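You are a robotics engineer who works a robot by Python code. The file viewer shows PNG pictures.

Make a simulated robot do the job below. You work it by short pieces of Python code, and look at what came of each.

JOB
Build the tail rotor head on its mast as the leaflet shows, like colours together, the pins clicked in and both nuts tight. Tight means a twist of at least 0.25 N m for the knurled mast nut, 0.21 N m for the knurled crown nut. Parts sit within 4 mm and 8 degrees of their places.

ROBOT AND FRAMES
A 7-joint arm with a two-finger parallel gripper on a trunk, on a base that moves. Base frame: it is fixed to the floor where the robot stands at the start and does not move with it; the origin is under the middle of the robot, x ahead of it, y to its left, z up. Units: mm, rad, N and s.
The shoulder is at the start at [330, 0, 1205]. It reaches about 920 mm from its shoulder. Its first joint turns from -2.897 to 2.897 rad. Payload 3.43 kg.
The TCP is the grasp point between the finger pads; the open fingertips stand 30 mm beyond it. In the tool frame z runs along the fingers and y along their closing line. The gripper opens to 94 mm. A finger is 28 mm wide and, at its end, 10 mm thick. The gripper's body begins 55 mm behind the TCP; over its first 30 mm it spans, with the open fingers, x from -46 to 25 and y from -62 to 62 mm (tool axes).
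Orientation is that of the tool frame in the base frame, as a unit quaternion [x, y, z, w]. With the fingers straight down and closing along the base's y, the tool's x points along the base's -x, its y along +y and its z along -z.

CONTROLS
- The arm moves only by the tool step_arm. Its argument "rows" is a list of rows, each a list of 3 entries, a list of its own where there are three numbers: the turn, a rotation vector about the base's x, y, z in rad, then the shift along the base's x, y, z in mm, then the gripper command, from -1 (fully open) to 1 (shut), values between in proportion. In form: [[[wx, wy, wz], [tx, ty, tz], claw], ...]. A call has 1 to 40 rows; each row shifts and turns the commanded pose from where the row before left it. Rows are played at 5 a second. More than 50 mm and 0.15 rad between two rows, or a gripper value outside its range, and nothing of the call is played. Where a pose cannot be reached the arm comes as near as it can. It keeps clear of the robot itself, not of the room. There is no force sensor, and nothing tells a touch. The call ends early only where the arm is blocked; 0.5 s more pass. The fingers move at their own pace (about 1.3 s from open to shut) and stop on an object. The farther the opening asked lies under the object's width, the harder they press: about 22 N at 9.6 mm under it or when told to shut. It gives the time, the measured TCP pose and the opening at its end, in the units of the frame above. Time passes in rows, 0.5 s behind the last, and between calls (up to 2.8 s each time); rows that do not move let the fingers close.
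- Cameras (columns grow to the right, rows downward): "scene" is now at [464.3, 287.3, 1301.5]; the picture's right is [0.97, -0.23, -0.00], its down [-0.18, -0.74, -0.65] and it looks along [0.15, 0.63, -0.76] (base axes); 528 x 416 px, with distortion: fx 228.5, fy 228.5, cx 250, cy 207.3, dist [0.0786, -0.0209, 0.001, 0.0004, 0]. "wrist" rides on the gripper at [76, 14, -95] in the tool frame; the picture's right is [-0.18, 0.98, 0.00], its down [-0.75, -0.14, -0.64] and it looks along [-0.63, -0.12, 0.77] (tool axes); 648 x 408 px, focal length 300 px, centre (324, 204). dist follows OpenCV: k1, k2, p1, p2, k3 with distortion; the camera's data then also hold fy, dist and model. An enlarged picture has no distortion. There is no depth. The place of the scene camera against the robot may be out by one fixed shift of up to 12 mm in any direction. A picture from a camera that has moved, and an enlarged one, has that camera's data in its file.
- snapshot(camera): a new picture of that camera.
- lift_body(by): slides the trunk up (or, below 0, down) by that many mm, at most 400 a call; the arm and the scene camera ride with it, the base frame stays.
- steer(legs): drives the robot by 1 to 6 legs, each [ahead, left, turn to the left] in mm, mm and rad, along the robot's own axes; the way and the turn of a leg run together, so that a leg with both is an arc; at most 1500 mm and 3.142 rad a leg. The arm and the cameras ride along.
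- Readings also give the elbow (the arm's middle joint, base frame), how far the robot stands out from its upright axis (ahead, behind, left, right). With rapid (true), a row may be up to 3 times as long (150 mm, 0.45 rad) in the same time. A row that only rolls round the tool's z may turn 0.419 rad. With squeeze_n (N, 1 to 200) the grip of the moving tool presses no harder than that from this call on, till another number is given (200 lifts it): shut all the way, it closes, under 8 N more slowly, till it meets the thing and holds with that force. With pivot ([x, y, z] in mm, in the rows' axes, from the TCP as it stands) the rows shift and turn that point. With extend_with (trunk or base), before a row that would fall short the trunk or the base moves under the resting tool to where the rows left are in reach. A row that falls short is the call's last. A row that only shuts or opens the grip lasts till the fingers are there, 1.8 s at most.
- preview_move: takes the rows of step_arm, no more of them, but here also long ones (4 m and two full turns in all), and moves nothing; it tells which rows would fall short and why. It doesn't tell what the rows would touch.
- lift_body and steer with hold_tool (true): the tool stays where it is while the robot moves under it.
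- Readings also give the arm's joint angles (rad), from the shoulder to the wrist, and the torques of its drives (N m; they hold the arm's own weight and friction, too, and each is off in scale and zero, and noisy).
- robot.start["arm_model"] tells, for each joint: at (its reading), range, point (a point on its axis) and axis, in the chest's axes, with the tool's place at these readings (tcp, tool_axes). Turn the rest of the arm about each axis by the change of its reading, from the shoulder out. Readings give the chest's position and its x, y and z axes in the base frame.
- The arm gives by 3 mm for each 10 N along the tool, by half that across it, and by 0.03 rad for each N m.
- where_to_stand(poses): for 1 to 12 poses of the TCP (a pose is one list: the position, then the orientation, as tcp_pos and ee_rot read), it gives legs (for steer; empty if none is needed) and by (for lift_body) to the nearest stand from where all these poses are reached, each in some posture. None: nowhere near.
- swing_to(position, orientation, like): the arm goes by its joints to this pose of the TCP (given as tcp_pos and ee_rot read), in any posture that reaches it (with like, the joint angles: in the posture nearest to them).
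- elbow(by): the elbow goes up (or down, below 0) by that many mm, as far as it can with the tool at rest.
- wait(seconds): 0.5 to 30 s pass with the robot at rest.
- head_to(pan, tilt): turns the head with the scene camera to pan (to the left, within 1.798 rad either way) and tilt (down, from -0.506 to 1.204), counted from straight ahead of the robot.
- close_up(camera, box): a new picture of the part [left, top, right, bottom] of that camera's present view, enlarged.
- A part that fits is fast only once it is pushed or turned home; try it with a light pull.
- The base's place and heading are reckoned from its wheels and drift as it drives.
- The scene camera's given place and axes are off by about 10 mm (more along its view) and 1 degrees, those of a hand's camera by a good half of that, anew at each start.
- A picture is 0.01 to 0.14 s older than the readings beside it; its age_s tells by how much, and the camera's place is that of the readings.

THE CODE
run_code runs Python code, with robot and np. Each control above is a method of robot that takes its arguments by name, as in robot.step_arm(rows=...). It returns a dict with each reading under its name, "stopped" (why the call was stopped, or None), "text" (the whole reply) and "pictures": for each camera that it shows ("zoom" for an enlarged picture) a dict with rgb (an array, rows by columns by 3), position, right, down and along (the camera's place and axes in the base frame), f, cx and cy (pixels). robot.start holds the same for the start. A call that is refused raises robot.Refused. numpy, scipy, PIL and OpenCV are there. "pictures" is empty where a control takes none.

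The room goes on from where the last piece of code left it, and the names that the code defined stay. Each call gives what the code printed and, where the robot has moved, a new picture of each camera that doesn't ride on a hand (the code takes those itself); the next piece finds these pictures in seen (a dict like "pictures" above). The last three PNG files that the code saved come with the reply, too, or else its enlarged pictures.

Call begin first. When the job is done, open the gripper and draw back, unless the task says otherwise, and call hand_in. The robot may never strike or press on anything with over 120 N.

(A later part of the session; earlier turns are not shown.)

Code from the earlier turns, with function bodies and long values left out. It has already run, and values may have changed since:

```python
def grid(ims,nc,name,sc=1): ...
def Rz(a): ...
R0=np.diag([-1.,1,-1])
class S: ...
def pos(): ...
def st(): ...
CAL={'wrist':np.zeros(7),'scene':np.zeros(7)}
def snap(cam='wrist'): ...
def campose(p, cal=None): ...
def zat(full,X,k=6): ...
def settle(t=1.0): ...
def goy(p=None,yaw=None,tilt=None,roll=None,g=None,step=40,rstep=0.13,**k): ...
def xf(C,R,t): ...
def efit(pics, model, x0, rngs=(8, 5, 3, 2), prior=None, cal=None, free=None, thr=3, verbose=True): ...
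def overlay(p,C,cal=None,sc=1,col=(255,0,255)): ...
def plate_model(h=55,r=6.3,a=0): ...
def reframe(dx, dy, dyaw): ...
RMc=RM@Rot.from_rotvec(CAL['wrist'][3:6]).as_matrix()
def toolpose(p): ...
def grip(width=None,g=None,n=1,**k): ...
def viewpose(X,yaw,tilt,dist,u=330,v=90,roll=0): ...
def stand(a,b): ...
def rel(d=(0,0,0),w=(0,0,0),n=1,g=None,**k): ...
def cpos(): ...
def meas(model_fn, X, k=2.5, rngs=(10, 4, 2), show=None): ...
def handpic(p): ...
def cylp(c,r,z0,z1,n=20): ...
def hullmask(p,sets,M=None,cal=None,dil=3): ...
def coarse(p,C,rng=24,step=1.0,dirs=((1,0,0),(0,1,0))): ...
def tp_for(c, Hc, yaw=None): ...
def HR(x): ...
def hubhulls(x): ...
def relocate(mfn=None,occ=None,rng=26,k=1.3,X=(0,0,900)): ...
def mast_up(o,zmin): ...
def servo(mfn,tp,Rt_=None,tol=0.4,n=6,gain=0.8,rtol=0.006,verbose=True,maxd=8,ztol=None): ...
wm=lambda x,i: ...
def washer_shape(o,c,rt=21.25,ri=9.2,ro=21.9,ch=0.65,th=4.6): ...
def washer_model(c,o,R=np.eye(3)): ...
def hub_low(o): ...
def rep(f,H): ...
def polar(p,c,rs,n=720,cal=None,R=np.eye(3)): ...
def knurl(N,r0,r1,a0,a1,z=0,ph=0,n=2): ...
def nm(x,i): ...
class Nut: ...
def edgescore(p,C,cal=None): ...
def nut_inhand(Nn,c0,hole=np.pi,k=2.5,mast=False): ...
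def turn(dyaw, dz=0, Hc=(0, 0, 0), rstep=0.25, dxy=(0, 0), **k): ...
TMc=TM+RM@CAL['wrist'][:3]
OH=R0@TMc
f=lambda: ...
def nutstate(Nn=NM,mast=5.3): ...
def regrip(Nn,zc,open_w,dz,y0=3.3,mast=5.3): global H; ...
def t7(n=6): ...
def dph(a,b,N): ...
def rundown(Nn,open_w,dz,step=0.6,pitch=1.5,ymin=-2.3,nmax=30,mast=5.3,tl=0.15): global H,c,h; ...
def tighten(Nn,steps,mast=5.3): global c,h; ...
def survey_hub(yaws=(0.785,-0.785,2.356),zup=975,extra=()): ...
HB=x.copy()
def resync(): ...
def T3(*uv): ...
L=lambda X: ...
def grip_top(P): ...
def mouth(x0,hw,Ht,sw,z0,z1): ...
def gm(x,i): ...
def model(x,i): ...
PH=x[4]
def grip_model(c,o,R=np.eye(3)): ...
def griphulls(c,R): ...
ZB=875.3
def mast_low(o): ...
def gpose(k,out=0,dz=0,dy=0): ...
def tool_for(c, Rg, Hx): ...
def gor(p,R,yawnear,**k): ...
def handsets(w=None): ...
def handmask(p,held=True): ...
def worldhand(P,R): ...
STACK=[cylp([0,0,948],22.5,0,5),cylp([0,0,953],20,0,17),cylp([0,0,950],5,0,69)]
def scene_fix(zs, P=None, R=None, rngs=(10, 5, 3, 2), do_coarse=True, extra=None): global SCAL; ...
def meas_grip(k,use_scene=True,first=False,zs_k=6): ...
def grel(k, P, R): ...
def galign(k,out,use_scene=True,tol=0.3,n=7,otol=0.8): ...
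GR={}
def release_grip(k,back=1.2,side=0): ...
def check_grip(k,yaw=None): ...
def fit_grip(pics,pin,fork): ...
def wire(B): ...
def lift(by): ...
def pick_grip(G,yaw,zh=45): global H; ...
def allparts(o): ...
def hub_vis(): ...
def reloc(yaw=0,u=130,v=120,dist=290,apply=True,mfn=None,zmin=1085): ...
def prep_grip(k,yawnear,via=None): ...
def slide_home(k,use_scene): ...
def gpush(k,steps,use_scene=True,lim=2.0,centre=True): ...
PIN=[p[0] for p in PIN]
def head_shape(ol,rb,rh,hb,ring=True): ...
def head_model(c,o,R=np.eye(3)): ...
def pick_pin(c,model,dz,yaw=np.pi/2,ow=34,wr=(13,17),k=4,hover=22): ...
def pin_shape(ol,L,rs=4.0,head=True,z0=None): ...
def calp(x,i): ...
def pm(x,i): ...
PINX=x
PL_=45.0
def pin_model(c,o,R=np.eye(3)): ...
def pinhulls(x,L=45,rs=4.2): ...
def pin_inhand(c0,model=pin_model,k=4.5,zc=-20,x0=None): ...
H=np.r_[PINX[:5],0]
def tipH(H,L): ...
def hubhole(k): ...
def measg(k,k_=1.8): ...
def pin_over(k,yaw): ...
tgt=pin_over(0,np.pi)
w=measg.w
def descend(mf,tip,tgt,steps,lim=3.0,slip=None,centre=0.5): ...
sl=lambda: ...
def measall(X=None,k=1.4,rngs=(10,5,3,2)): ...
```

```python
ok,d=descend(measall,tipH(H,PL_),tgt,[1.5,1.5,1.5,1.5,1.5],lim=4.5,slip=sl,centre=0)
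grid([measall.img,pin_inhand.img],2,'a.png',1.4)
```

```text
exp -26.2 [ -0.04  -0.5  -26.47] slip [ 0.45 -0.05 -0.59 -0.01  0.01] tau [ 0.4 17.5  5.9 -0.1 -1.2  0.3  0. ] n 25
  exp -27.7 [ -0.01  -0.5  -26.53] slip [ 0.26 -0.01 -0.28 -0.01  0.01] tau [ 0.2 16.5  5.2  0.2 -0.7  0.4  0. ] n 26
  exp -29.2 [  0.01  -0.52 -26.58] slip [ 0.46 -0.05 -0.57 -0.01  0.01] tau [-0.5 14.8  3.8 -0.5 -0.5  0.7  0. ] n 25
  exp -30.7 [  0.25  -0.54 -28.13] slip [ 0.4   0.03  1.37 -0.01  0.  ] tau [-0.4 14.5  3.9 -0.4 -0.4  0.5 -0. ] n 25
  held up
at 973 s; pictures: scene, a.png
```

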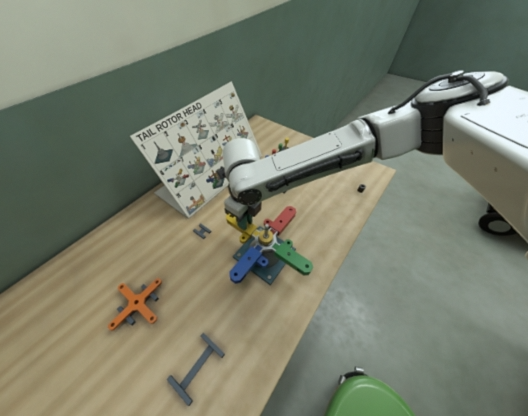

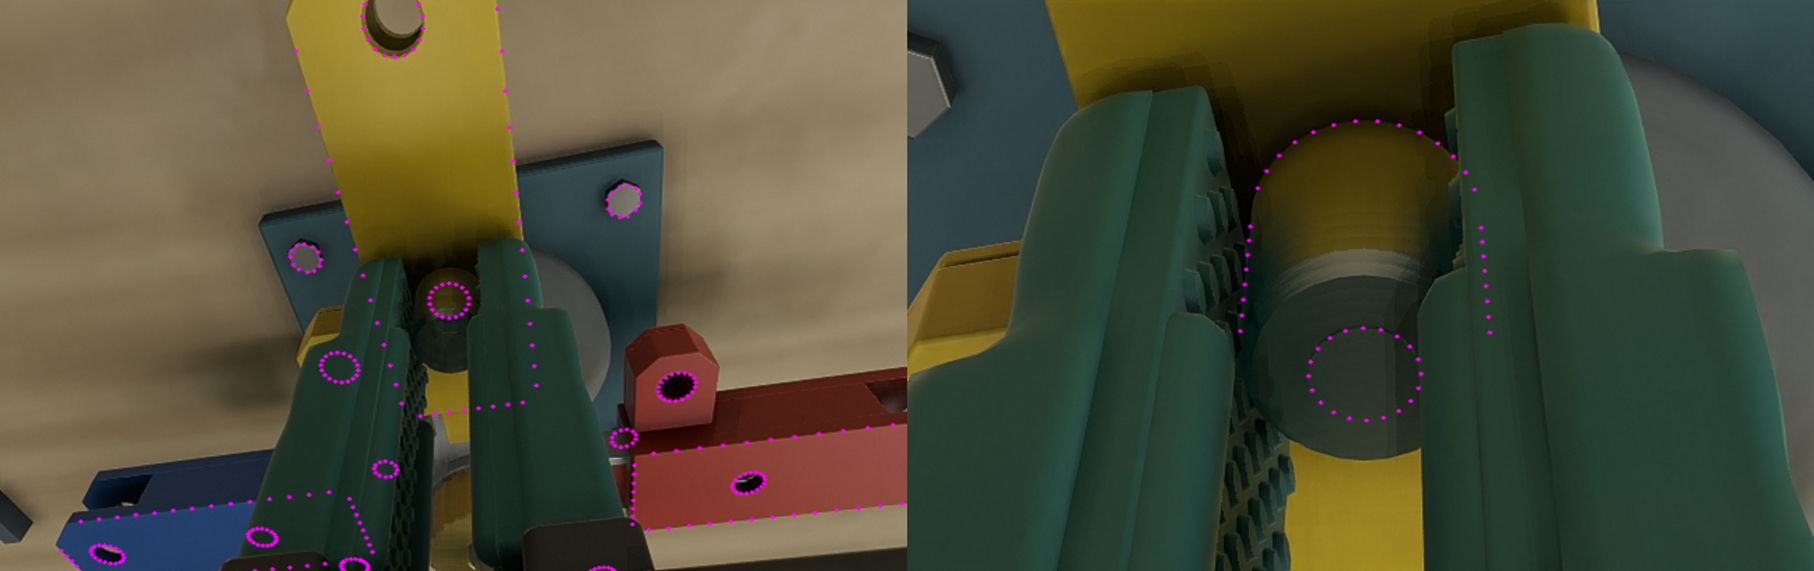

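```python
rel([0,0,3]);grip(24);grip(34);S.held=[]
def head_z(c,model,yaw,tilt=-0.45,dist=190,show=None,k=6):
    # height of a seated head over the grips, xy tied to c
    p,R=viewpose(np.array(c)-[0,0,10],yaw,tilt,dist,330,120);goy(p,yaw,tilt,0,g=1-2*70/94.2);settle(0.7)
    P,R=measall(X=np.array(c)-[0,0,20],k=1.3);z=handmask(zat(measall.w,np.array(c)-[0,0,10],k));o=campose(z,measall.c)[0];c=np.array(c,float)
    x=efit([z],lambda x,i:model(x,o),c,rngs=(14,6,3,2),cal=lambda x,i:measall.c,prior=lambda x:(x-c)/[.1,.1,3]*0.5,thr=0.8,verbose=False)
    head_z.img=overlay(z,model(x,o),measall.c);head_z.z=z;print('head top',x.round(2),'fit',np.median(np.abs(efit.r)).round(2));return x
def press(c,yaw,depth,zoff=30.):
    c=np.array(c,float);goy(c+[0,0,zoff+45],yaw,0,0);grip(0);resync();goy(c+[0,0,zoff+4],step=15);settle(0.5)
    servo(measall,c+[0,0,zoff+3],tol=0.7,ztol=1.5,n=4,verbose=False);e0=servo.P[2]-cpos()[2];t0=S.tau.copy()
    tot=3-servo.e[2]
    for dz in [tot]+[depth/4]*4:
        rel([0,0,-dz],n=3);P,R=measall();print('  tips at %.2f'%(P[2]-zoff),'defl %.1f'%(P[2]-cpos()[2]-e0),(S.tau-t0).round(1))
    rel([0,0,depth+25],n=4)
rel([0,0,60],n=3)
pc=np.r_[hubhole(0)[:2],971.1]
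x0=head_z(pc,head_model,np.pi-0.5);a=head_z.img
press(x0,np.pi,10)
x1=head_z(pc,head_model,np.pi-0.5)
grid([a,head_z.img],2,'a.png',1.4)
```

```text
head top [ 74.78  -0.57 971.65] fit 0.34
  tips at 971.23 defl -0.4 [-0.8 -0.1 -0.   0.1 -0.1  0.   0. ]
  tips at 970.60 defl 1.4 [-1.1 -1.9 -1.   0.1  0.4  0.2  0. ]
  tips at 970.55 defl 3.9 [-1.6 -3.6 -3.2 -1.6  0.2  0.6 -0. ]
  tips at 970.49 defl 6.3 [-1.  -5.7 -4.8 -0.9  0.7  0.7  0. ]
  tips at 970.45 defl 8.8 [-2.2 -6.9 -5.9 -1.8  0.8  1.   0. ]
head top [ 74.79  -0.51 971.69] fit 0.36
at 993 s; pictures: scene, a.png
```

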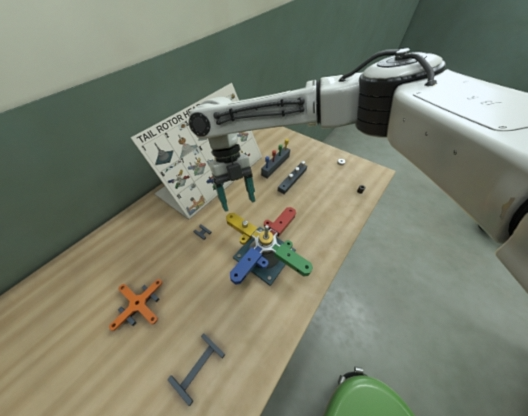

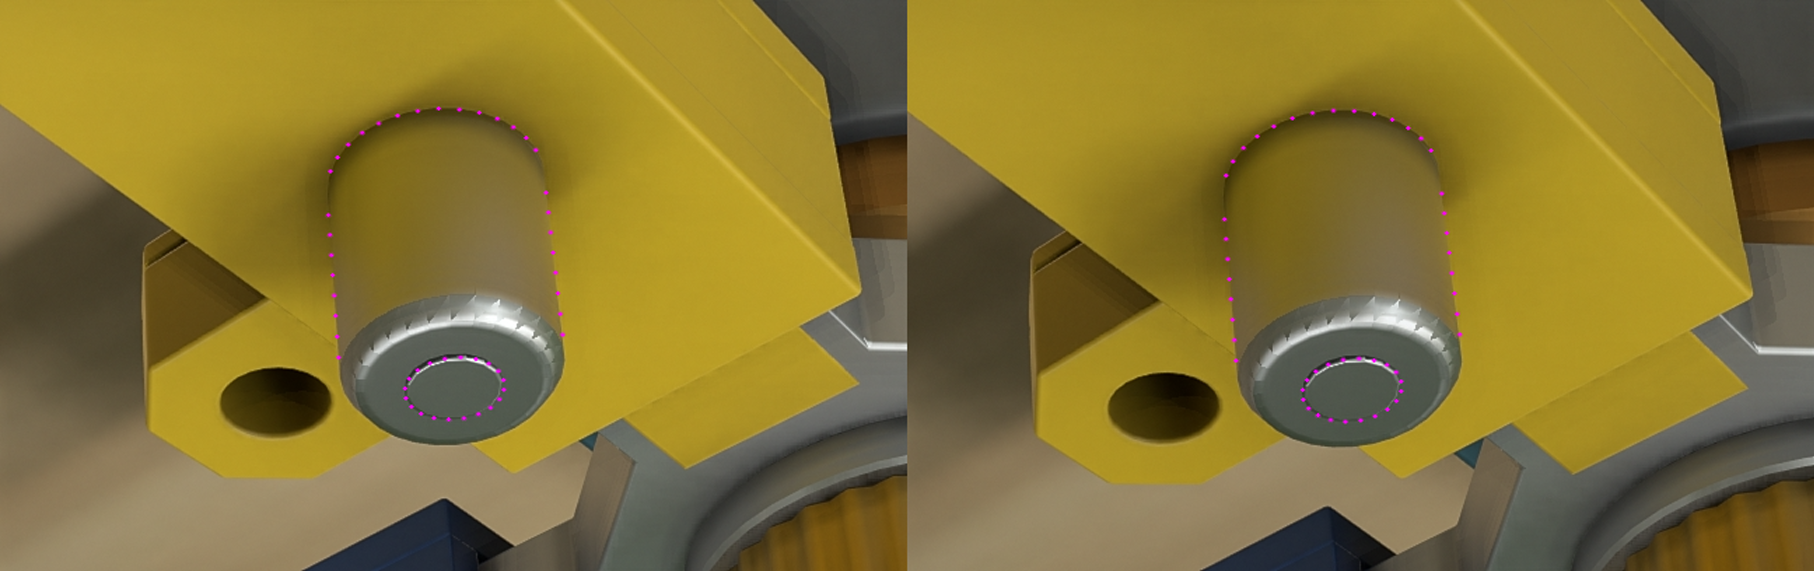

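```python
def pull_test(c,yaw,dz=14,up=4,model=head_model):
    c=np.array(c,float);goy(c+[0,0,dz+40],yaw,0,0,g=1-2*32/94.2);resync();goy(c+[0,0,dz+1],step=12);settle(0.5)
    servo(measall,c+[0,0,dz],tol=0.5,ztol=1.0,n=5,verbose=False);grip(0);P,R=measall();e0=P[2]-cpos()[2];t0=S.tau.copy()
    h0=pin_inhand([0,0,c[2]-P[2]],model,zc=-8);S.held=[]
    for i in range(int(up/1.5+.5)):
        rel([0,0,1.5],n=2);P,R=measall();h=pin_inhand(h0[:3],model,zc=-8,x0=h0)
        print('  pull defl %.1f'%(P[2]-cpos()[2]-e0),'head top %.2f'%(P+R@R0@h[:3])[2],'slip %.2f'%(h[2]-h0[2]),(S.tau-t0).round(1))
    grip(24);grip(34);rel([0,0,50],n=3)
pull_test(x1,np.pi,up=4.5)
x2=head_z(pc,head_model,np.pi-0.5)
grid([head_z.img],1,'a.png',1.0)
```

```text
pull defl -0.8 head top 971.00 slip -0.97 [-0.8  0.2  0.2  0.4 -0.1  0.   0. ]
  pull defl -2.3 head top 970.95 slip -0.98 [-0.4  2.1  1.7  1.7  0.1 -0.   0.1]
  pull defl -2.3 head top 972.99 slip -0.41 [ 0.2  1.4  1.6  1.8  0.3 -0.2  0. ]
head top [ 74.72  -0.52 971.65] fit 1.05
at 1006 s; pictures: scene, a.png
```

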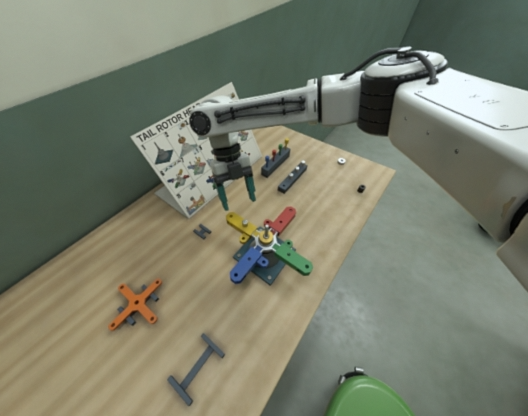

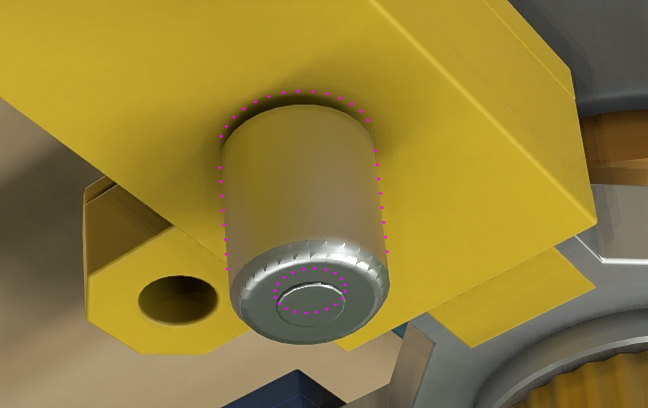

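```python
def press(c,yaw,steps,zoff=29.1,gap=3):
    c=np.array(c,float);goy(c+[0,0,zoff+45],yaw,0,0);grip(0);resync();goy(c+[0,0,zoff+gap+1],step=15);settle(0.5)
    servo(measall,c+[0,0,zoff+gap],tol=0.7,ztol=1.5,n=4,verbose=False);rel([0,0,-1]);P,R=measall();e0=P[2]-cpos()[2];t0=S.tau.copy();print('  start %.2f'%(P[2]-zoff))
    for dz in steps:
        rel([0,0,-dz],n=2);P,R=measall();print('  head at %.2f'%(P[2]-zoff),'defl %.1f'%(P[2]-cpos()[2]-e0),(S.tau-t0).round(1))
    rel([0,0,sum(steps)+25],n=4)
press(np.r_[x1[:2],973.7],np.pi,[1]+[0.7]*12+[2,2,2])
x2=head_z(pc,head_model,np.pi-0.5);a=head_z.img
x2=head_z(pc,head_model,np.pi/2+0.5,tilt=-0.75,dist=200)
grid([a,np.clip(255*(head_z.z['rgb']/255.)**0.7,0,255).astype(np.uint8)],2,'a.png',1.4);st()
```

```text
start 977.03
  head at 975.59 defl -0.4 [-1.   0.4 -0.2 -0.3  0.1  0.1 -0. ]
  head at 975.20 defl -0.1 [-0.1  0.9 -0.3 -0.3  0.1 -0.1  0. ]
  head at 974.52 defl -0.1 [-0.3  0.4 -0.3  0.2  0.  -0.1  0.1]
  head at 974.10 defl 0.2 [-0.9  0.5 -0.3 -0.1  0.   0.   0. ]
  head at 973.36 defl 0.1 [-0.6  0.7  0.   0.1  0.1 -0.1  0.1]
  head at 972.98 defl 0.5 [-0.8  0.3 -0.2 -0.4  0.   0.   0. ]
  head at 972.92 defl 1.1 [ 0.   0.4 -0.6 -0.2  0.1 -0.   0. ]
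  head at 972.88 defl 1.7 [-0.5  0.3 -1.2 -0.2  0.3  0.   0. ]
  head at 972.95 defl 2.5 [-1.1 -1.4 -1.8 -1.   0.2  0.2 -0. ]
  head at 972.86 defl 3.1 [-1.  -2.4 -2.3 -0.4  0.5  0.2  0.1]
  head at 972.56 defl 3.5 [ 0.9 -1.4 -2.7 -1.4  0.5 -0.1  0. ]
  head at 972.27 defl 3.9 [-1.5 -2.1 -2.8 -0.4  0.4  0.1  0.1]
  head at 972.09 defl 4.5 [ 0.6 -2.4 -3.1 -0.3  0.6 -0.1  0. ]
  head at 971.38 defl 5.8 [ 0.2 -2.6 -3.7 -0.5  0.8 -0.1  0.1]
  head at 971.38 defl 7.7 [-1.7 -4.5 -4.7 -1.4  0.9  0.5  0.1]
  head at 971.31 defl 9.7 [-2.1 -6.  -5.8 -2.   0.8  0.8  0. ]
head top [ 74.74  -0.54 971.68] fit 0.29
head top [ 74.69  -0.67 971.55] fit 0.25
pos [ 111.59  -69.56 1024.4 ] err [-0.69 -0.33  1.57] [-0.0002 -0.0003 -0.0015] w 69.6 q [ 1.06  1.29 -1.71  1.08  2.05 -1.67 -2.07] elbow [-132. -119. 1302.] chest [-338.  169. 1411.]
at 1028 s; pictures: scene, a.png
```

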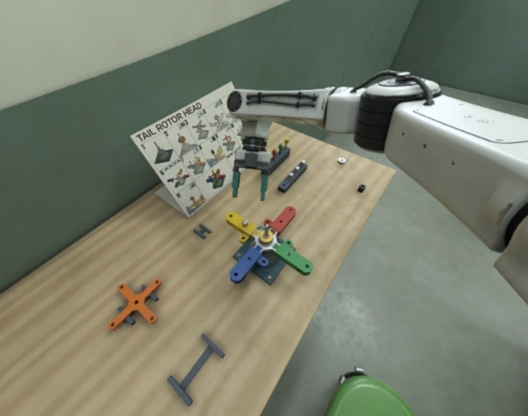

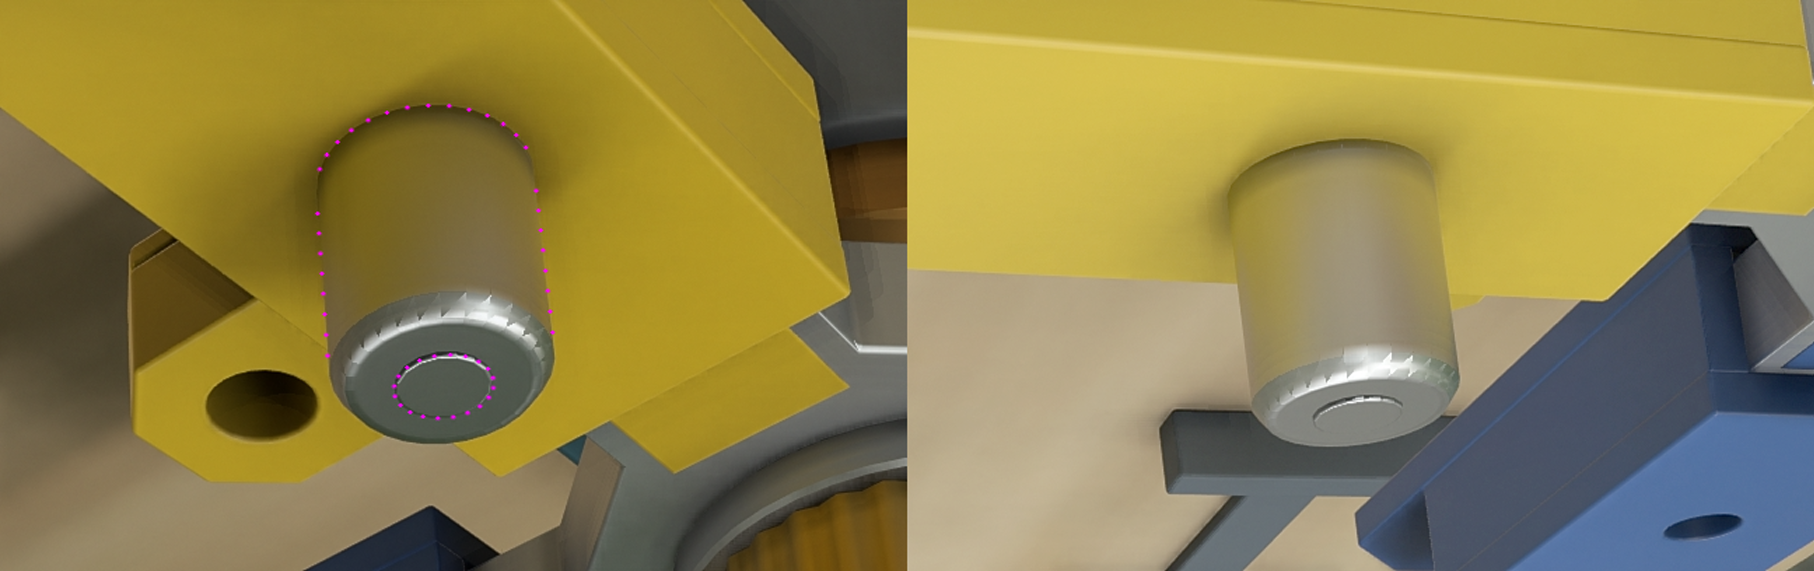

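```python
S.extra=[cylp(np.r_[hubhole(0)[:2],953],8.3,0,19)]
def fetch_pin(i):
    global H
    pick_pin(PIN[i]*[1,1,0]+[0,0,905.7],head_model,15)
    rel([0,0,12],n=4);rel([0,0,45],n=5);settle(0.5)
    H=pin_inhand([0,0,-15.3]);print('in hand',H.round(3),'tip',tipH(H,PL_).round(2),np.median(np.abs(efit.r)).round(2));S.held=pinhulls(H);fetch_pin.img=pin_inhand.img
    goy(cpos()*[1,1,0]+[0,0,1110])
goy([120,-60,1110],np.pi/2,0);goy([80,-120,1120]);stand(-335,80)
goy([95,-290,1080]);fetch_pin(1)
goy([10,-110,1100],np.pi/2);settle(0.5)
x=relocate(lambda o:np.vstack([allparts(o),plate_model(PH,6.06,0)+[0,0,ZB,0,0,0]]),X=[0,0,948],k=1.3,rng=14);reframe(*x);resync()
tgt=pin_over(3,np.pi/2)
grid([fetch_pin.img,relocate.img,measg.img,zat(measg.w,tgt+[0,0,5],6)['rgb']],2,'a.png',1.3)
```

```text
chest [-335.   80. 1409.] tcp [  81. -210. 1121.]
found at [ 103.6 -305.6  905.7]
 servo [-1.74 -0.11  0.17] [4.4 4.8 5.8] read [ 0.2  0.7 -0.9] cmd [0.5 1.5 0. ] n 50 in 0.98
 servo [ 0.06 -0.29  0.78] [3.5 2.9 7.2] read [ 2.1  0.6 -1.5] cmd [1.9 1.5 0. ] n 50 in 0.98
 servo [0.66 0.3  0.23] [ 5.3  2.6 -1. ] read [ 2.6  1.1 -2.1] cmd [1.9 1.5 0. ] n 50 in 0.98
 servo [0.5  0.34 0.63] [ 5.2  2.5 -1. ] read [ 2.5  1.1 -1.7] cmd [1.4 1.5 0. ] n 50 in 0.98
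 servo [ 0.17  1.32 -0.16] [ 4.3  3.3 -2.5] read [ 2.3  1.5 -2.1] cmd [ 1.4  1.5 -1. ] n 50 in 1.0
 servo [-0.15 -0.03  0.23] [ 3.3  3.5 -0.7] read [ 0.9  1.  -1.2] cmd [ 1.4  0.4 -1. ] n 49 in 0.98
w 14.3
in hand [  0.211  -0.123 -15.114   0.01    0.003   0.   ] tip [  0.06   0.32 -60.11] 0.18
fit n 206 / 458 med 0.35 inl 0.87
reloc [2.803 1.455 0.001]
holes [ -1.58 -74.43] [ -1.27 -74.79]
 servo [-1.5  -0.66 -0.67] [3.9 2.3 1.4] read [ 0.9 -0.3 -0.8] cmd [0. 0. 0.] n 69 in 0.97
 servo [-0.88  0.   -0.34] [ 3.9  2.  -0.9] read [ 1.   1.3 -0.7] cmd [1.2 0.5 0. ] n 67 in 0.96
 servo [-0.12  0.66  0.08] [ 3.5  3.1 -0. ] read [1.4 1.7 0.1] cmd [1.9 0.5 0. ] n 64 in 0.95
 servo [-0.87  0.33 -0.58] [ 3.1  3.2 -1.9] read [1.  2.  0.4] cmd [ 1.9  0.5 -0.1] n 43 in 0.98
 servo [-0.89  0.38 -0.57] [ 3.2  3.1 -1.9] read [1.  2.1 0.4] cmd [ 2.6  0.3 -0.1] n 44 in 0.95
 servo [ 0.1  -0.02 -0.99] [ 2.7  2.4 -1. ] read [ 1.3  0.6 -0.6] cmd [ 3.3 -0.  -0.1] n 44 in 0.98
at 1059 s; pictures: scene, a.png
```

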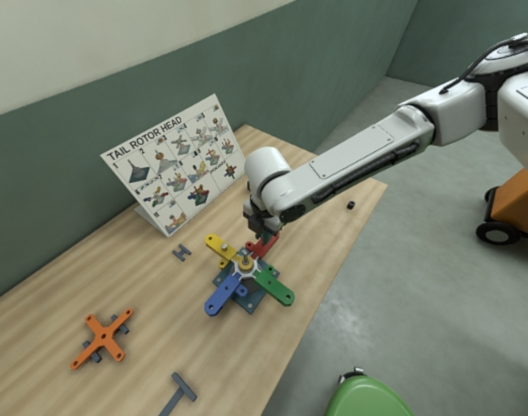

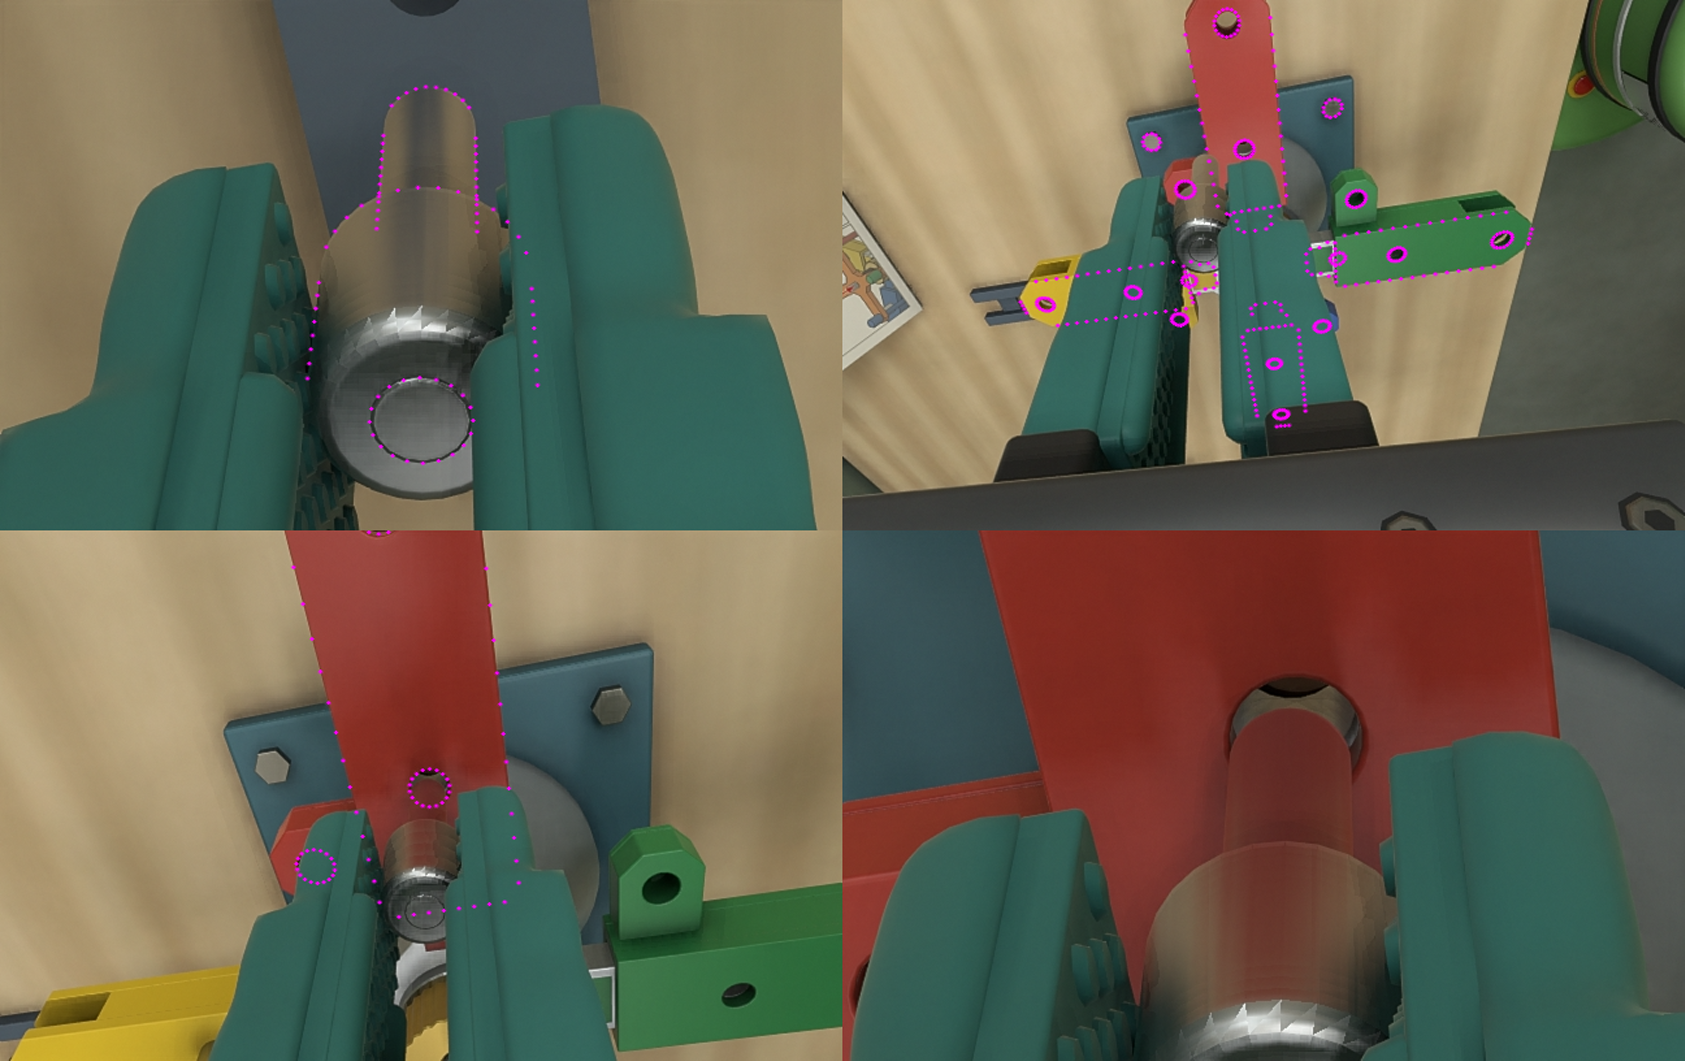

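```python
def seat_pin(k,yaw,tgt,vy):
    ok,d=descend(measall,tipH(H,PL_),tgt,[2.5,2,2,3,4,4,4,3,3,2,2,2],lim=4.5,slip=sl,centre=0)
    if d[2]>-15: print('NOT IN');grid([measall.img,pin_inhand.img],2,'a.png',1.4);return False
    rel([0,0,2]);grip(24);grip(34);S.held=[];rel([0,0,55],n=3)
    pc=np.r_[hubhole(k)[:2],971.5];S.extra.append(cylp(np.r_[pc[:2],953],8.3,0,19))
    top=max(971.5,952.9+45+d[2])
    press(np.r_[pc[:2],top],yaw,[2.5+top-971.5,2.5,2.5,2.5,1.5])
    x=head_z(pc,head_model,vy,tilt=-0.55);grid([head_z.img,measall.img],2,'a.png',1.3);return True
seat_pin(3,np.pi/2,tgt,np.pi/2+0.3)
```

```text
exp 1.1 [-0.67 -0.32  1.05] slip [ 0.29 -0.07 -0.44  0.    0.01] tau [ 0.6 18.6  7.4  0.7 -1.   0.1 -0. ] n 29
  exp -0.9 [-0.95  0.18 -0.55] slip [ 0.26 -0.07 -0.4   0.    0.01] tau [ 0.4 17.9  7.1  1.2 -1.1 -0.1  0. ] n 29
  exp -2.9 [-0.57  0.01 -3.15] slip [ 0.26 -0.06 -0.41  0.    0.01] tau [ 0.2 17.6  7.   1.1 -1.1  0.1 -0.1] n 29
  exp -5.9 [-0.15 -0.19 -5.67] slip [ 0.18 -0.03 -0.29 -0.    0.  ] tau [-0.5 17.9  7.   1.4 -1.2  0.   0. ] n 29
  exp -9.9 [-0.07 -0.07 -8.37] slip [ 0.24 -0.07 -0.42  0.    0.  ] tau [ 0.2 18.   7.   1.3 -1.  -0.1  0. ] n 30
  exp -13.9 [ -0.24  -0.25 -13.2 ] slip [ 0.2  -0.07 -0.36  0.    0.  ] tau [ 1.7 17.8  5.3  0.6 -0.7 -0.7 -0. ] n 30
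  exp -17.9 [ -0.31  -0.23 -15.88] slip [ 0.21 -0.04 -0.37 -0.    0.  ] tau [ 1.3 17.3  4.4  0.  -0.6 -0.8 -0. ] n 29
  exp -20.9 [ -0.31  -0.23 -17.28] slip [ 0.18 -0.02 -0.31 -0.    0.  ] tau [-0.1 16.1  4.7  0.2 -0.6 -0.3  0. ] n 29
  exp -23.9 [ -0.31  -0.2  -19.96] slip [ 0.21 -0.03 -0.36 -0.    0.  ] tau [ 1.2 16.6  4.  -0.2 -0.4 -0.5 -0.1] n 29
  exp -25.9 [ -0.29  -0.2  -22.9 ] slip [ 0.23 -0.04 -0.38 -0.    0.  ] tau [ 0.6 15.8  3.8  0.4 -0.1 -0.4  0. ] n 29
  exp -27.9 [ -0.31  -0.22 -24.38] slip [ 0.24 -0.05 -0.39 -0.    0.  ] tau [ 0.8 15.6  3.3  0.5 -0.2 -0.4  0. ] n 29
  exp -29.9 [ -0.33  -0.21 -26.9 ] slip [ 0.18 -0.01 -0.31 -0.   -0.  ] tau [ 0.5 16.1  4.9  0.1 -0.8 -0.   0. ] n 29
  start 974.40
  head at 971.68 defl -0.2 [ 0.6 -0.7 -0.3  0.1 -0.1  0.1  0. ]
  head at 971.04 defl 1.6 [-0.6 -2.6 -1.9 -0.4  0.2  0.3 -0. ]
  head at 971.00 defl 4.1 [-1.1 -4.8 -3.7 -0.2  0.7  0.4  0.1]
  head at 970.96 defl 6.6 [-1.6 -5.1 -4.8 -2.3  0.7  0.7  0. ]
  head at 970.93 defl 8.0 [-1.4 -6.2 -5.6 -1.3  1.1  0.6  0.1]
head top [ -1.46 -74.84 971.67] fit 0.29
at 1083 s; pictures: scene, a.png
```

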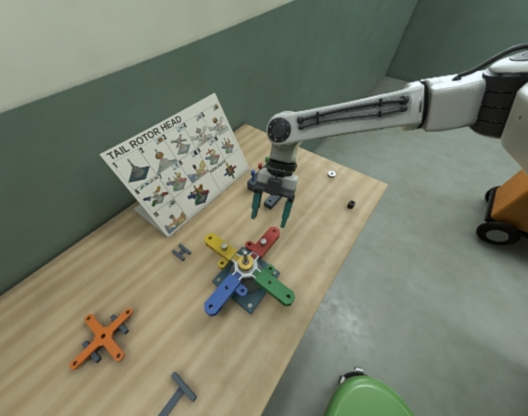

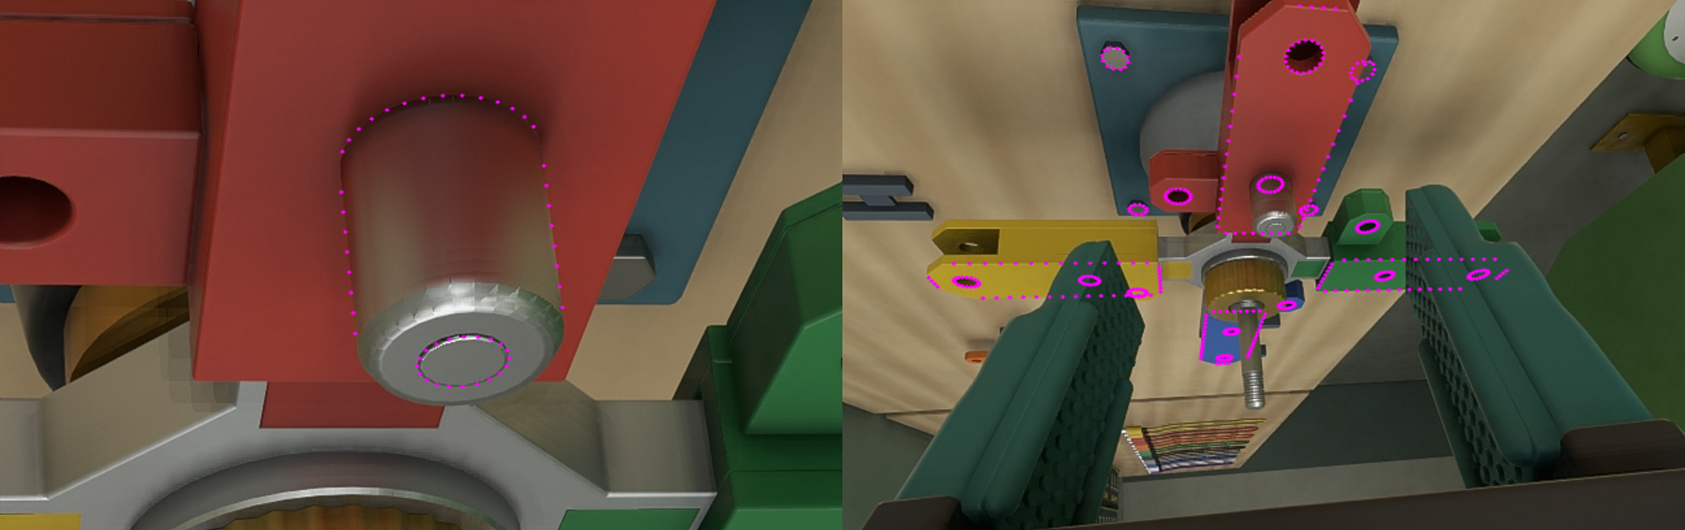

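```python
def reloc_here(rng=20):
    settle(0.5);x=relocate(lambda o:np.vstack([allparts(o),plate_model(PH,6.06,0)+[0,0,ZB,0,0,0]]),X=[0,0,948],k=1.3,rng=rng);print(' inl',np.mean(np.abs(efit.r)<1).round(2));assert np.mean(np.abs(efit.r)<1)>0.65;reframe(*x);resync()
goy([30,-150,1110],np.pi/2,0);stand(-335,10)
goy([95,-335,1080]);fetch_pin(2)
goy([20,-270,1120],0);stand(-335,340)
goy([-70,30,1110],0);reloc_here()
tgt=pin_over(2,0.0)
grid([fetch_pin.img,relocate.img,measg.img,zat(measg.w,tgt+[0,0,5],6)['rgb']],2,'a.png',1.3)
```

```text
chest [-336.   11. 1416.] tcp [  30. -219. 1110.]
found at [  98.5 -348.2  905.7]
 servo [-3.12  6.4  -9.41] [4.9 4.3 5.3] read [-4.9  2.9 -1.6] cmd [-4.5  4.  -0. ] n 25 in 0.6
too far
Traceback (most recent call last):
  File "code120", line 5, in <module>
    goy([95,-335,1080]);fetch_pin(2)
                        ~~~~~~~~~^^^
  File "code118", line 5, in fetch_pin
    pick_pin(PIN[i]*[1,1,0]+[0,0,905.7],head_model,15)
    ~~~~~~~~^^^^^^^^^^^^^^^^^^^^^^^^^^^^^^^^^^^^^^^^^^
  File "code108", line 9, in pick_pin
    servo(f,c+[0,0,dz+hover],tol=0.6,ztol=2,n=4);assert np.abs(servo.e).max()<2.5
                                                        ^^^^^^^^^^^^^^^^^^^^^^^^^
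AssertionError
at 1091 s; pictures: scene, 2585_zoom.png, 2587_zoom.png
```

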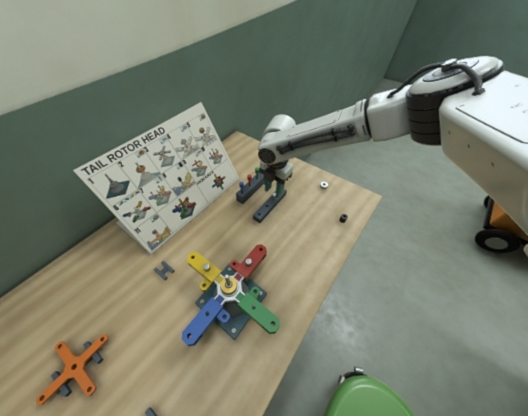

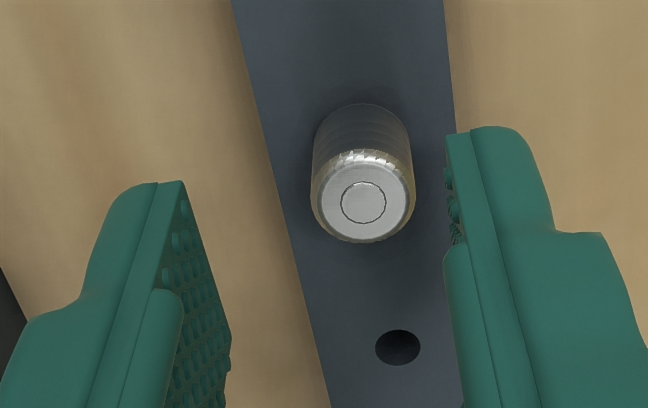

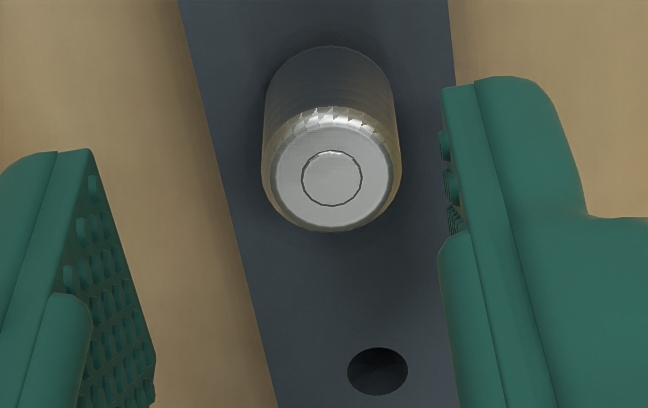

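```python
def find(model,c,rng=12,k=2.5):
    c=np.array(c,float);w=snap();z=handmask(zat(w,c,k));o=campose(z)[0];d=coarse(z,model(c,o),rng,0.4)
    x=efit([z],lambda x,i:model(x,o),c+d,rngs=(4,2),prior=lambda x:[(x[2]-c[2])/0.3],verbose=False,thr=1);print('found at',x.round(1),'inl',round(efit.inl,2));find.img=overlay(z,model(x,o));return np.r_[x[:2],c[2]]
def pick_pin(c,model,dz,yaw=np.pi/2,ow=34,wr=(13,17),k=4,hover=22):
    c=np.array(c,float)
    assert goy(c+[0,0,dz+70],yaw,0,0,g=1-2*ow/94.2);resync();assert goy(c+[0,0,dz+hover+5],step=20);settle(0.5)
    c=find(model,c);assert efit.inl>0.6
    goy(c+[0,0,dz+hover]);settle(0.5)
    f=lambda:meas(model,c,k,rngs=(16,8,4,2))
    servo(f,c+[0,0,dz+hover],tol=0.6,ztol=2,n=4);assert np.abs(servo.e).max()<2.5
    assert rel([0,0,-hover+1],n=3);settle(0.5)
    servo(f,c+[0,0,dz],tol=0.45,ztol=1.0,n=5);pick_pin.a=meas.img;assert np.abs(servo.e).max()<2
    grip(0);settle(0.5);print('w',S.w);assert wr[0]<S.w<wr[1]
fetch_pin(2)
goy([20,-270,1120],0);stand(-335,340)
goy([-70,30,1110],0);reloc_here()
tgt=pin_over(2,0.0)
grid([fetch_pin.img,relocate.img,measg.img,zat(measg.w,tgt+[0,0,5],6)['rgb']],2,'a.png',1.3)
```

```text
found at [  98.2 -351.3  905.8] inl 0.94
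 servo [-0.75 -2.2   1.27] [-3.2 -0.8 -4.4] read [-1.3 -1.8  0.1] cmd [-0.  0.  0.] n 50 in 1.0
 servo [ 0.09 -0.07  0.63] [-2.9  0.6 -3.3] read [-0.1  0.  -0.2] cmd [ 0.6  1.8 -1. ] n 50 in 0.98
 servo [-0.83  0.6  -0.35] [-3.7 -1.1 -3.1] read [-1.5  3.1 -1.4] cmd [ 0.6  1.8 -2. ] n 50 in 0.98
 servo [ 0.41  0.56 -0.06] [-3.5 -1.3 -3.7] read [ 0.3  1.6 -1.4] cmd [ 1.3  1.3 -2. ] n 50 in 1.0
 servo [ 0.41  0.52 -0.  ] [-3.6 -1.3 -3.6] read [ 0.3  1.6 -1.3] cmd [ 0.9  0.8 -2. ] n 50 in 1.0
 servo [-0.07 -0.76 -0.31] [-3.1  0.5 -4.8] read [-1.4  0.2 -0.8] cmd [ 0.6  0.4 -2. ] n 50 in 1.0
 servo [-0.06 -0.76 -0.27] [-3.   0.5 -4.7] read [-1.4  0.2 -0.8] cmd [ 0.6  1.  -2. ] n 50 in 1.0
w 14.4
in hand [ -0.1     0.043 -14.717  -0.011   0.005   0.   ] tip [ -0.35  -0.47 -59.71] 0.22
chest [-332.  333. 1410.] tcp [  20.   49. 1120.]
fit n 270 / 458 med 0.35 inl 0.92
reloc [ -3.16  -11.885  -0.009]
 inl 0.92
holes [-74.37   0.47] [-75.37   1.16]
 servo [ 2.06  0.45 -1.45] [-2.8  1.7 -5.4] read [ 0.2 -0.4 -0.2] cmd [-0. -0.  0.] n 68 in 0.9
 servo [-0.28  0.84 -0.62] [-1.7  0.7 -5.3] read [-0.3  0.6 -0.2] cmd [-1.7 -0.4  0. ] n 71 in 0.9
 servo [ 1.   -0.07 -1.58] [-1.5  1.5 -4.5] read [ 0.4 -0.5  0.1] cmd [-1.7 -1.   0. ] n 70 in 0.89
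 servo [ 0.2  -0.77  0.49] [-1.1  2.6 -6.1] read [-0.1 -1.   1.4] cmd [-1.7 -1.   1.6] n 54 in 0.93
 servo [ 0.18 -0.71  0.43] [-1.   2.6 -6. ] read [-0.1 -0.9  1.4] cmd [-1.8 -0.4  1.6] n 54 in 0.93
 servo [0.2  1.04 0.8 ] [-1.8  1.5 -4.5] read [-0.8  0.5  0.9] cmd [-2.   0.1  1.6] n 43 in 0.93
 servo [-1.03 -0.26  0.81] [-2.2  1.4 -4. ] read [-0.8 -1.2  1.7] cmd [-2.1 -0.7  0.9] n 50 in 0.88
 servo [ 0.49  0.5  -0.22] [-2.7  0.9 -4.4] read [-1.2  1.9  0.3] cmd [-1.3 -0.5  0.3] n 44 in 0.93
 servo [ 0.49  0.34 -0.12] [-2.7  0.9 -4.4] read [-1.2  1.9  0.3] cmd [-1.7 -0.9  0.3] n 44 in 0.93
 servo [ 0.32 -0.51 -1.08] [-1.1  1.5 -3.5] read [-0.6 -1.  -1.2] cmd [-2.1 -1.1  0.3] n 51 in 0.92
 servo [ 0.01 -0.13  0.17] [-1.4  0.5 -5.1] read [-1.7 -0.8  1.1] cmd [-2.3 -0.7  1.2] n 42 in 0.98
at 1128 s; pictures: scene, a.png
```

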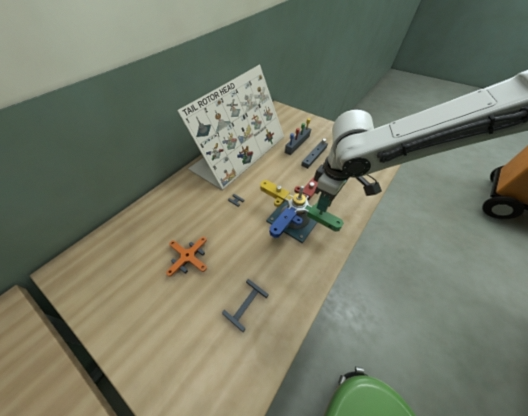

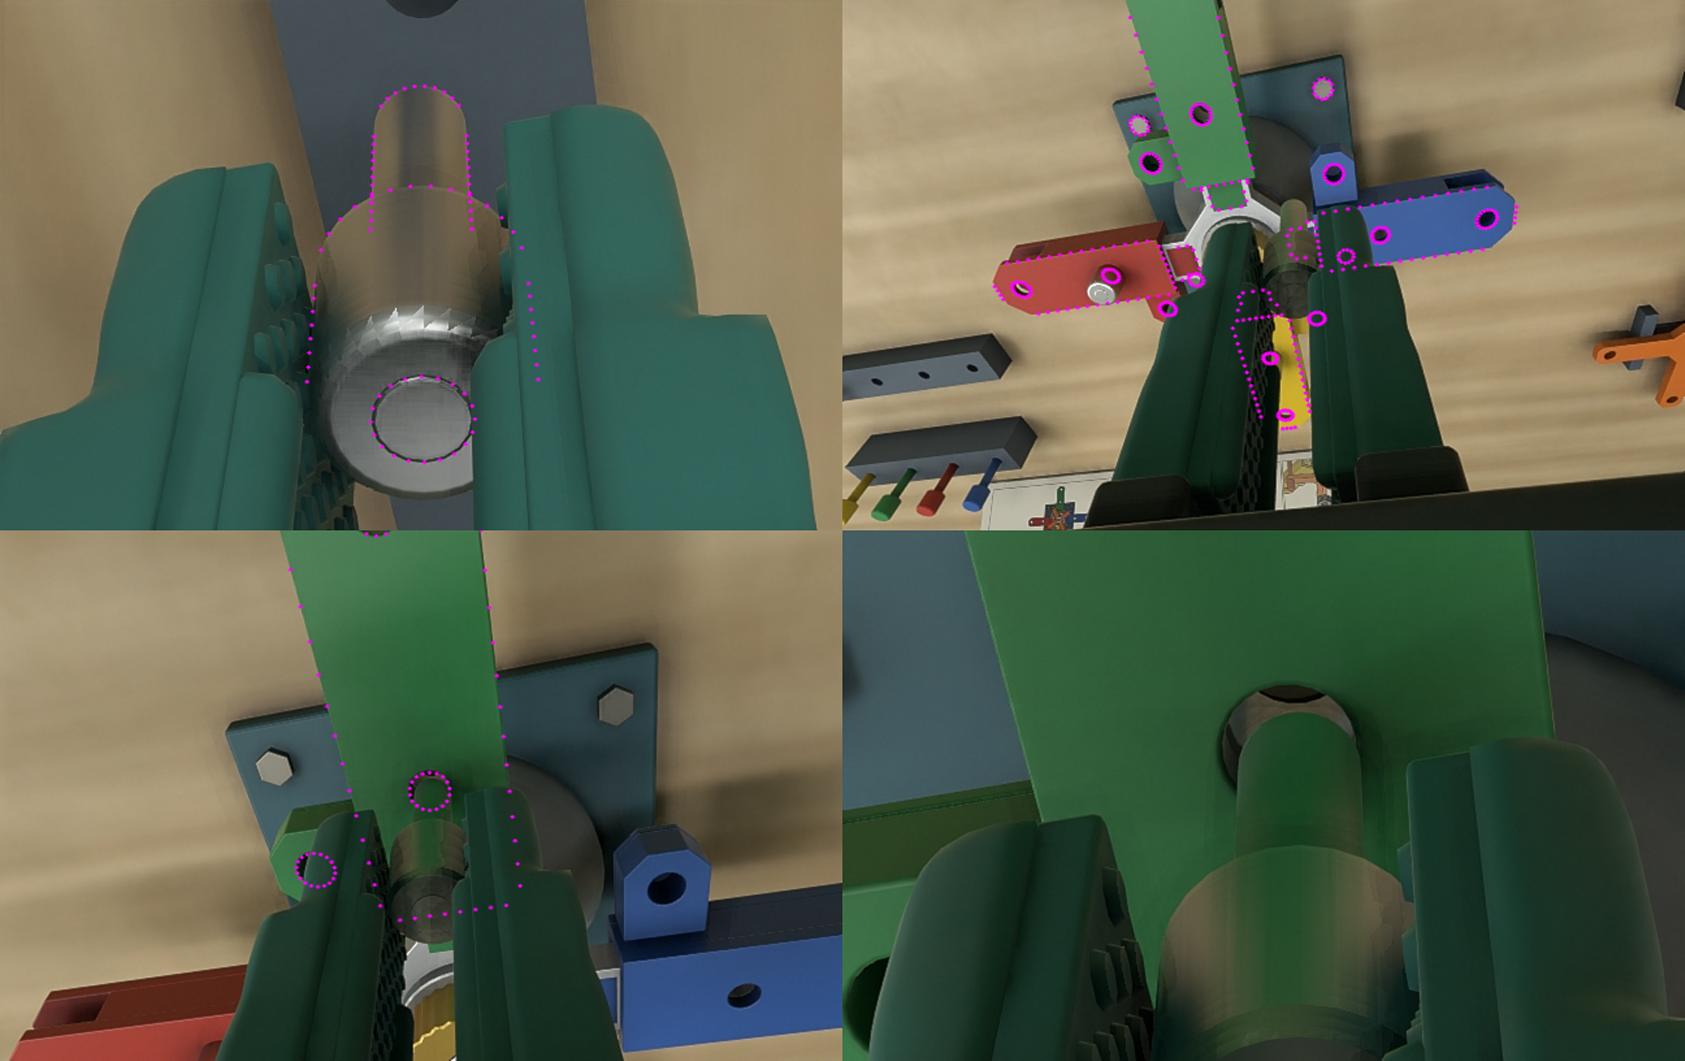

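```python
rel([0.1,-0.3,0])
seat_pin(2,0.0,tgt,0.5)
```

```text
exp 0.1 [ 0.07 -0.1  -0.39] slip [ 0.71 -0.18 -0.95  0.01  0.02] tau [-0.1 20.4  7.3 -0.4 -1.   0.   0.1] n 29
  exp -1.9 [-0.18  0.3  -2.85] slip [ 0.74 -0.19 -1.01  0.01  0.02] tau [ 0.9 20.   7.2 -0.  -0.9  0.1  0. ] n 29
  exp -3.9 [-0.08  0.39 -4.79] slip [ 0.72 -0.19 -0.98  0.01  0.02] tau [-0.4 20.1  7.3 -0.2 -1.   0.1  0. ] n 29
  exp -6.9 [ 0.05  0.21 -6.73] slip [ 0.74 -0.19 -1.01  0.01  0.02] tau [-0.6 19.9  7.3 -0.2 -0.9  0.   0. ] n 28
  exp -10.9 [ 0.05 -0.08 -9.77] slip [ 0.7  -0.19 -0.94  0.01  0.02] tau [ 0.4 19.1  6.5 -0.6 -1.2  0.3  0. ] n 29
  exp -14.9 [  0.02  -0.04 -14.59] slip [ 0.65 -0.17 -0.85  0.01  0.02] tau [-1.3 19.2  7.2 -0.3 -0.9  0.5  0.1] n 30
  exp -18.9 [  0.02  -0.03 -16.62] slip [ 0.64 -0.17 -0.83  0.01  0.02] tau [-0.5 17.8  5.7 -0.7 -0.8  0.5 -0. ] n 29
  exp -21.9 [  0.11  -0.2  -19.33] slip [ 0.59 -0.17 -0.71  0.01  0.02] tau [-0.3 17.6  5.6 -0.8 -0.9  0.4  0.1] n 28
  exp -24.9 [  0.11  -0.16 -22.25] slip [ 0.51 -0.16 -0.58  0.01  0.02] tau [-1.4 16.8  5.9 -0.5 -0.9  0.9  0.1] n 29
  exp -26.9 [  0.13  -0.14 -25.19] slip [ 0.56 -0.17 -0.66  0.01  0.02] tau [ 0.2 17.6  5.6 -1.2 -0.7  0.5  0. ] n 29
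  exp -28.9 [  0.11  -0.14 -26.7 ] slip [ 0.63 -0.19 -0.75  0.01  0.02] tau [-0.2 18.2  5.6 -0.6 -0.7  0.3  0. ] n 29
  exp -30.9 [  0.12  -0.14 -26.72] slip [ 0.63 -0.19 -0.75  0.01  0.01] tau [-0.6 16.2  4.2 -0.8 -0.6  0.4 -0. ] n 29
  start 973.45
  head at 971.33 defl 0.4 [ 0.  -0.5 -0.2 -0.2  0.1  0.  -0. ]
  head at 971.29 defl 2.8 [-0.1 -2.2 -1.6 -0.8  0.1  0.2  0. ]
  head at 971.23 defl 5.3 [-0.6 -4.6 -3.5 -1.4  0.2  0.4  0.2]
  head at 971.18 defl 7.7 [-1.  -5.8 -4.4 -1.8  0.3  0.6  0.1]
  head at 971.15 defl 9.2 [-0.7 -6.2 -4.9 -1.1  0.5  0.6  0. ]
head top [-75.09   0.69 971.92] fit 0.41
at 1152 s; pictures: scene, a.png
```

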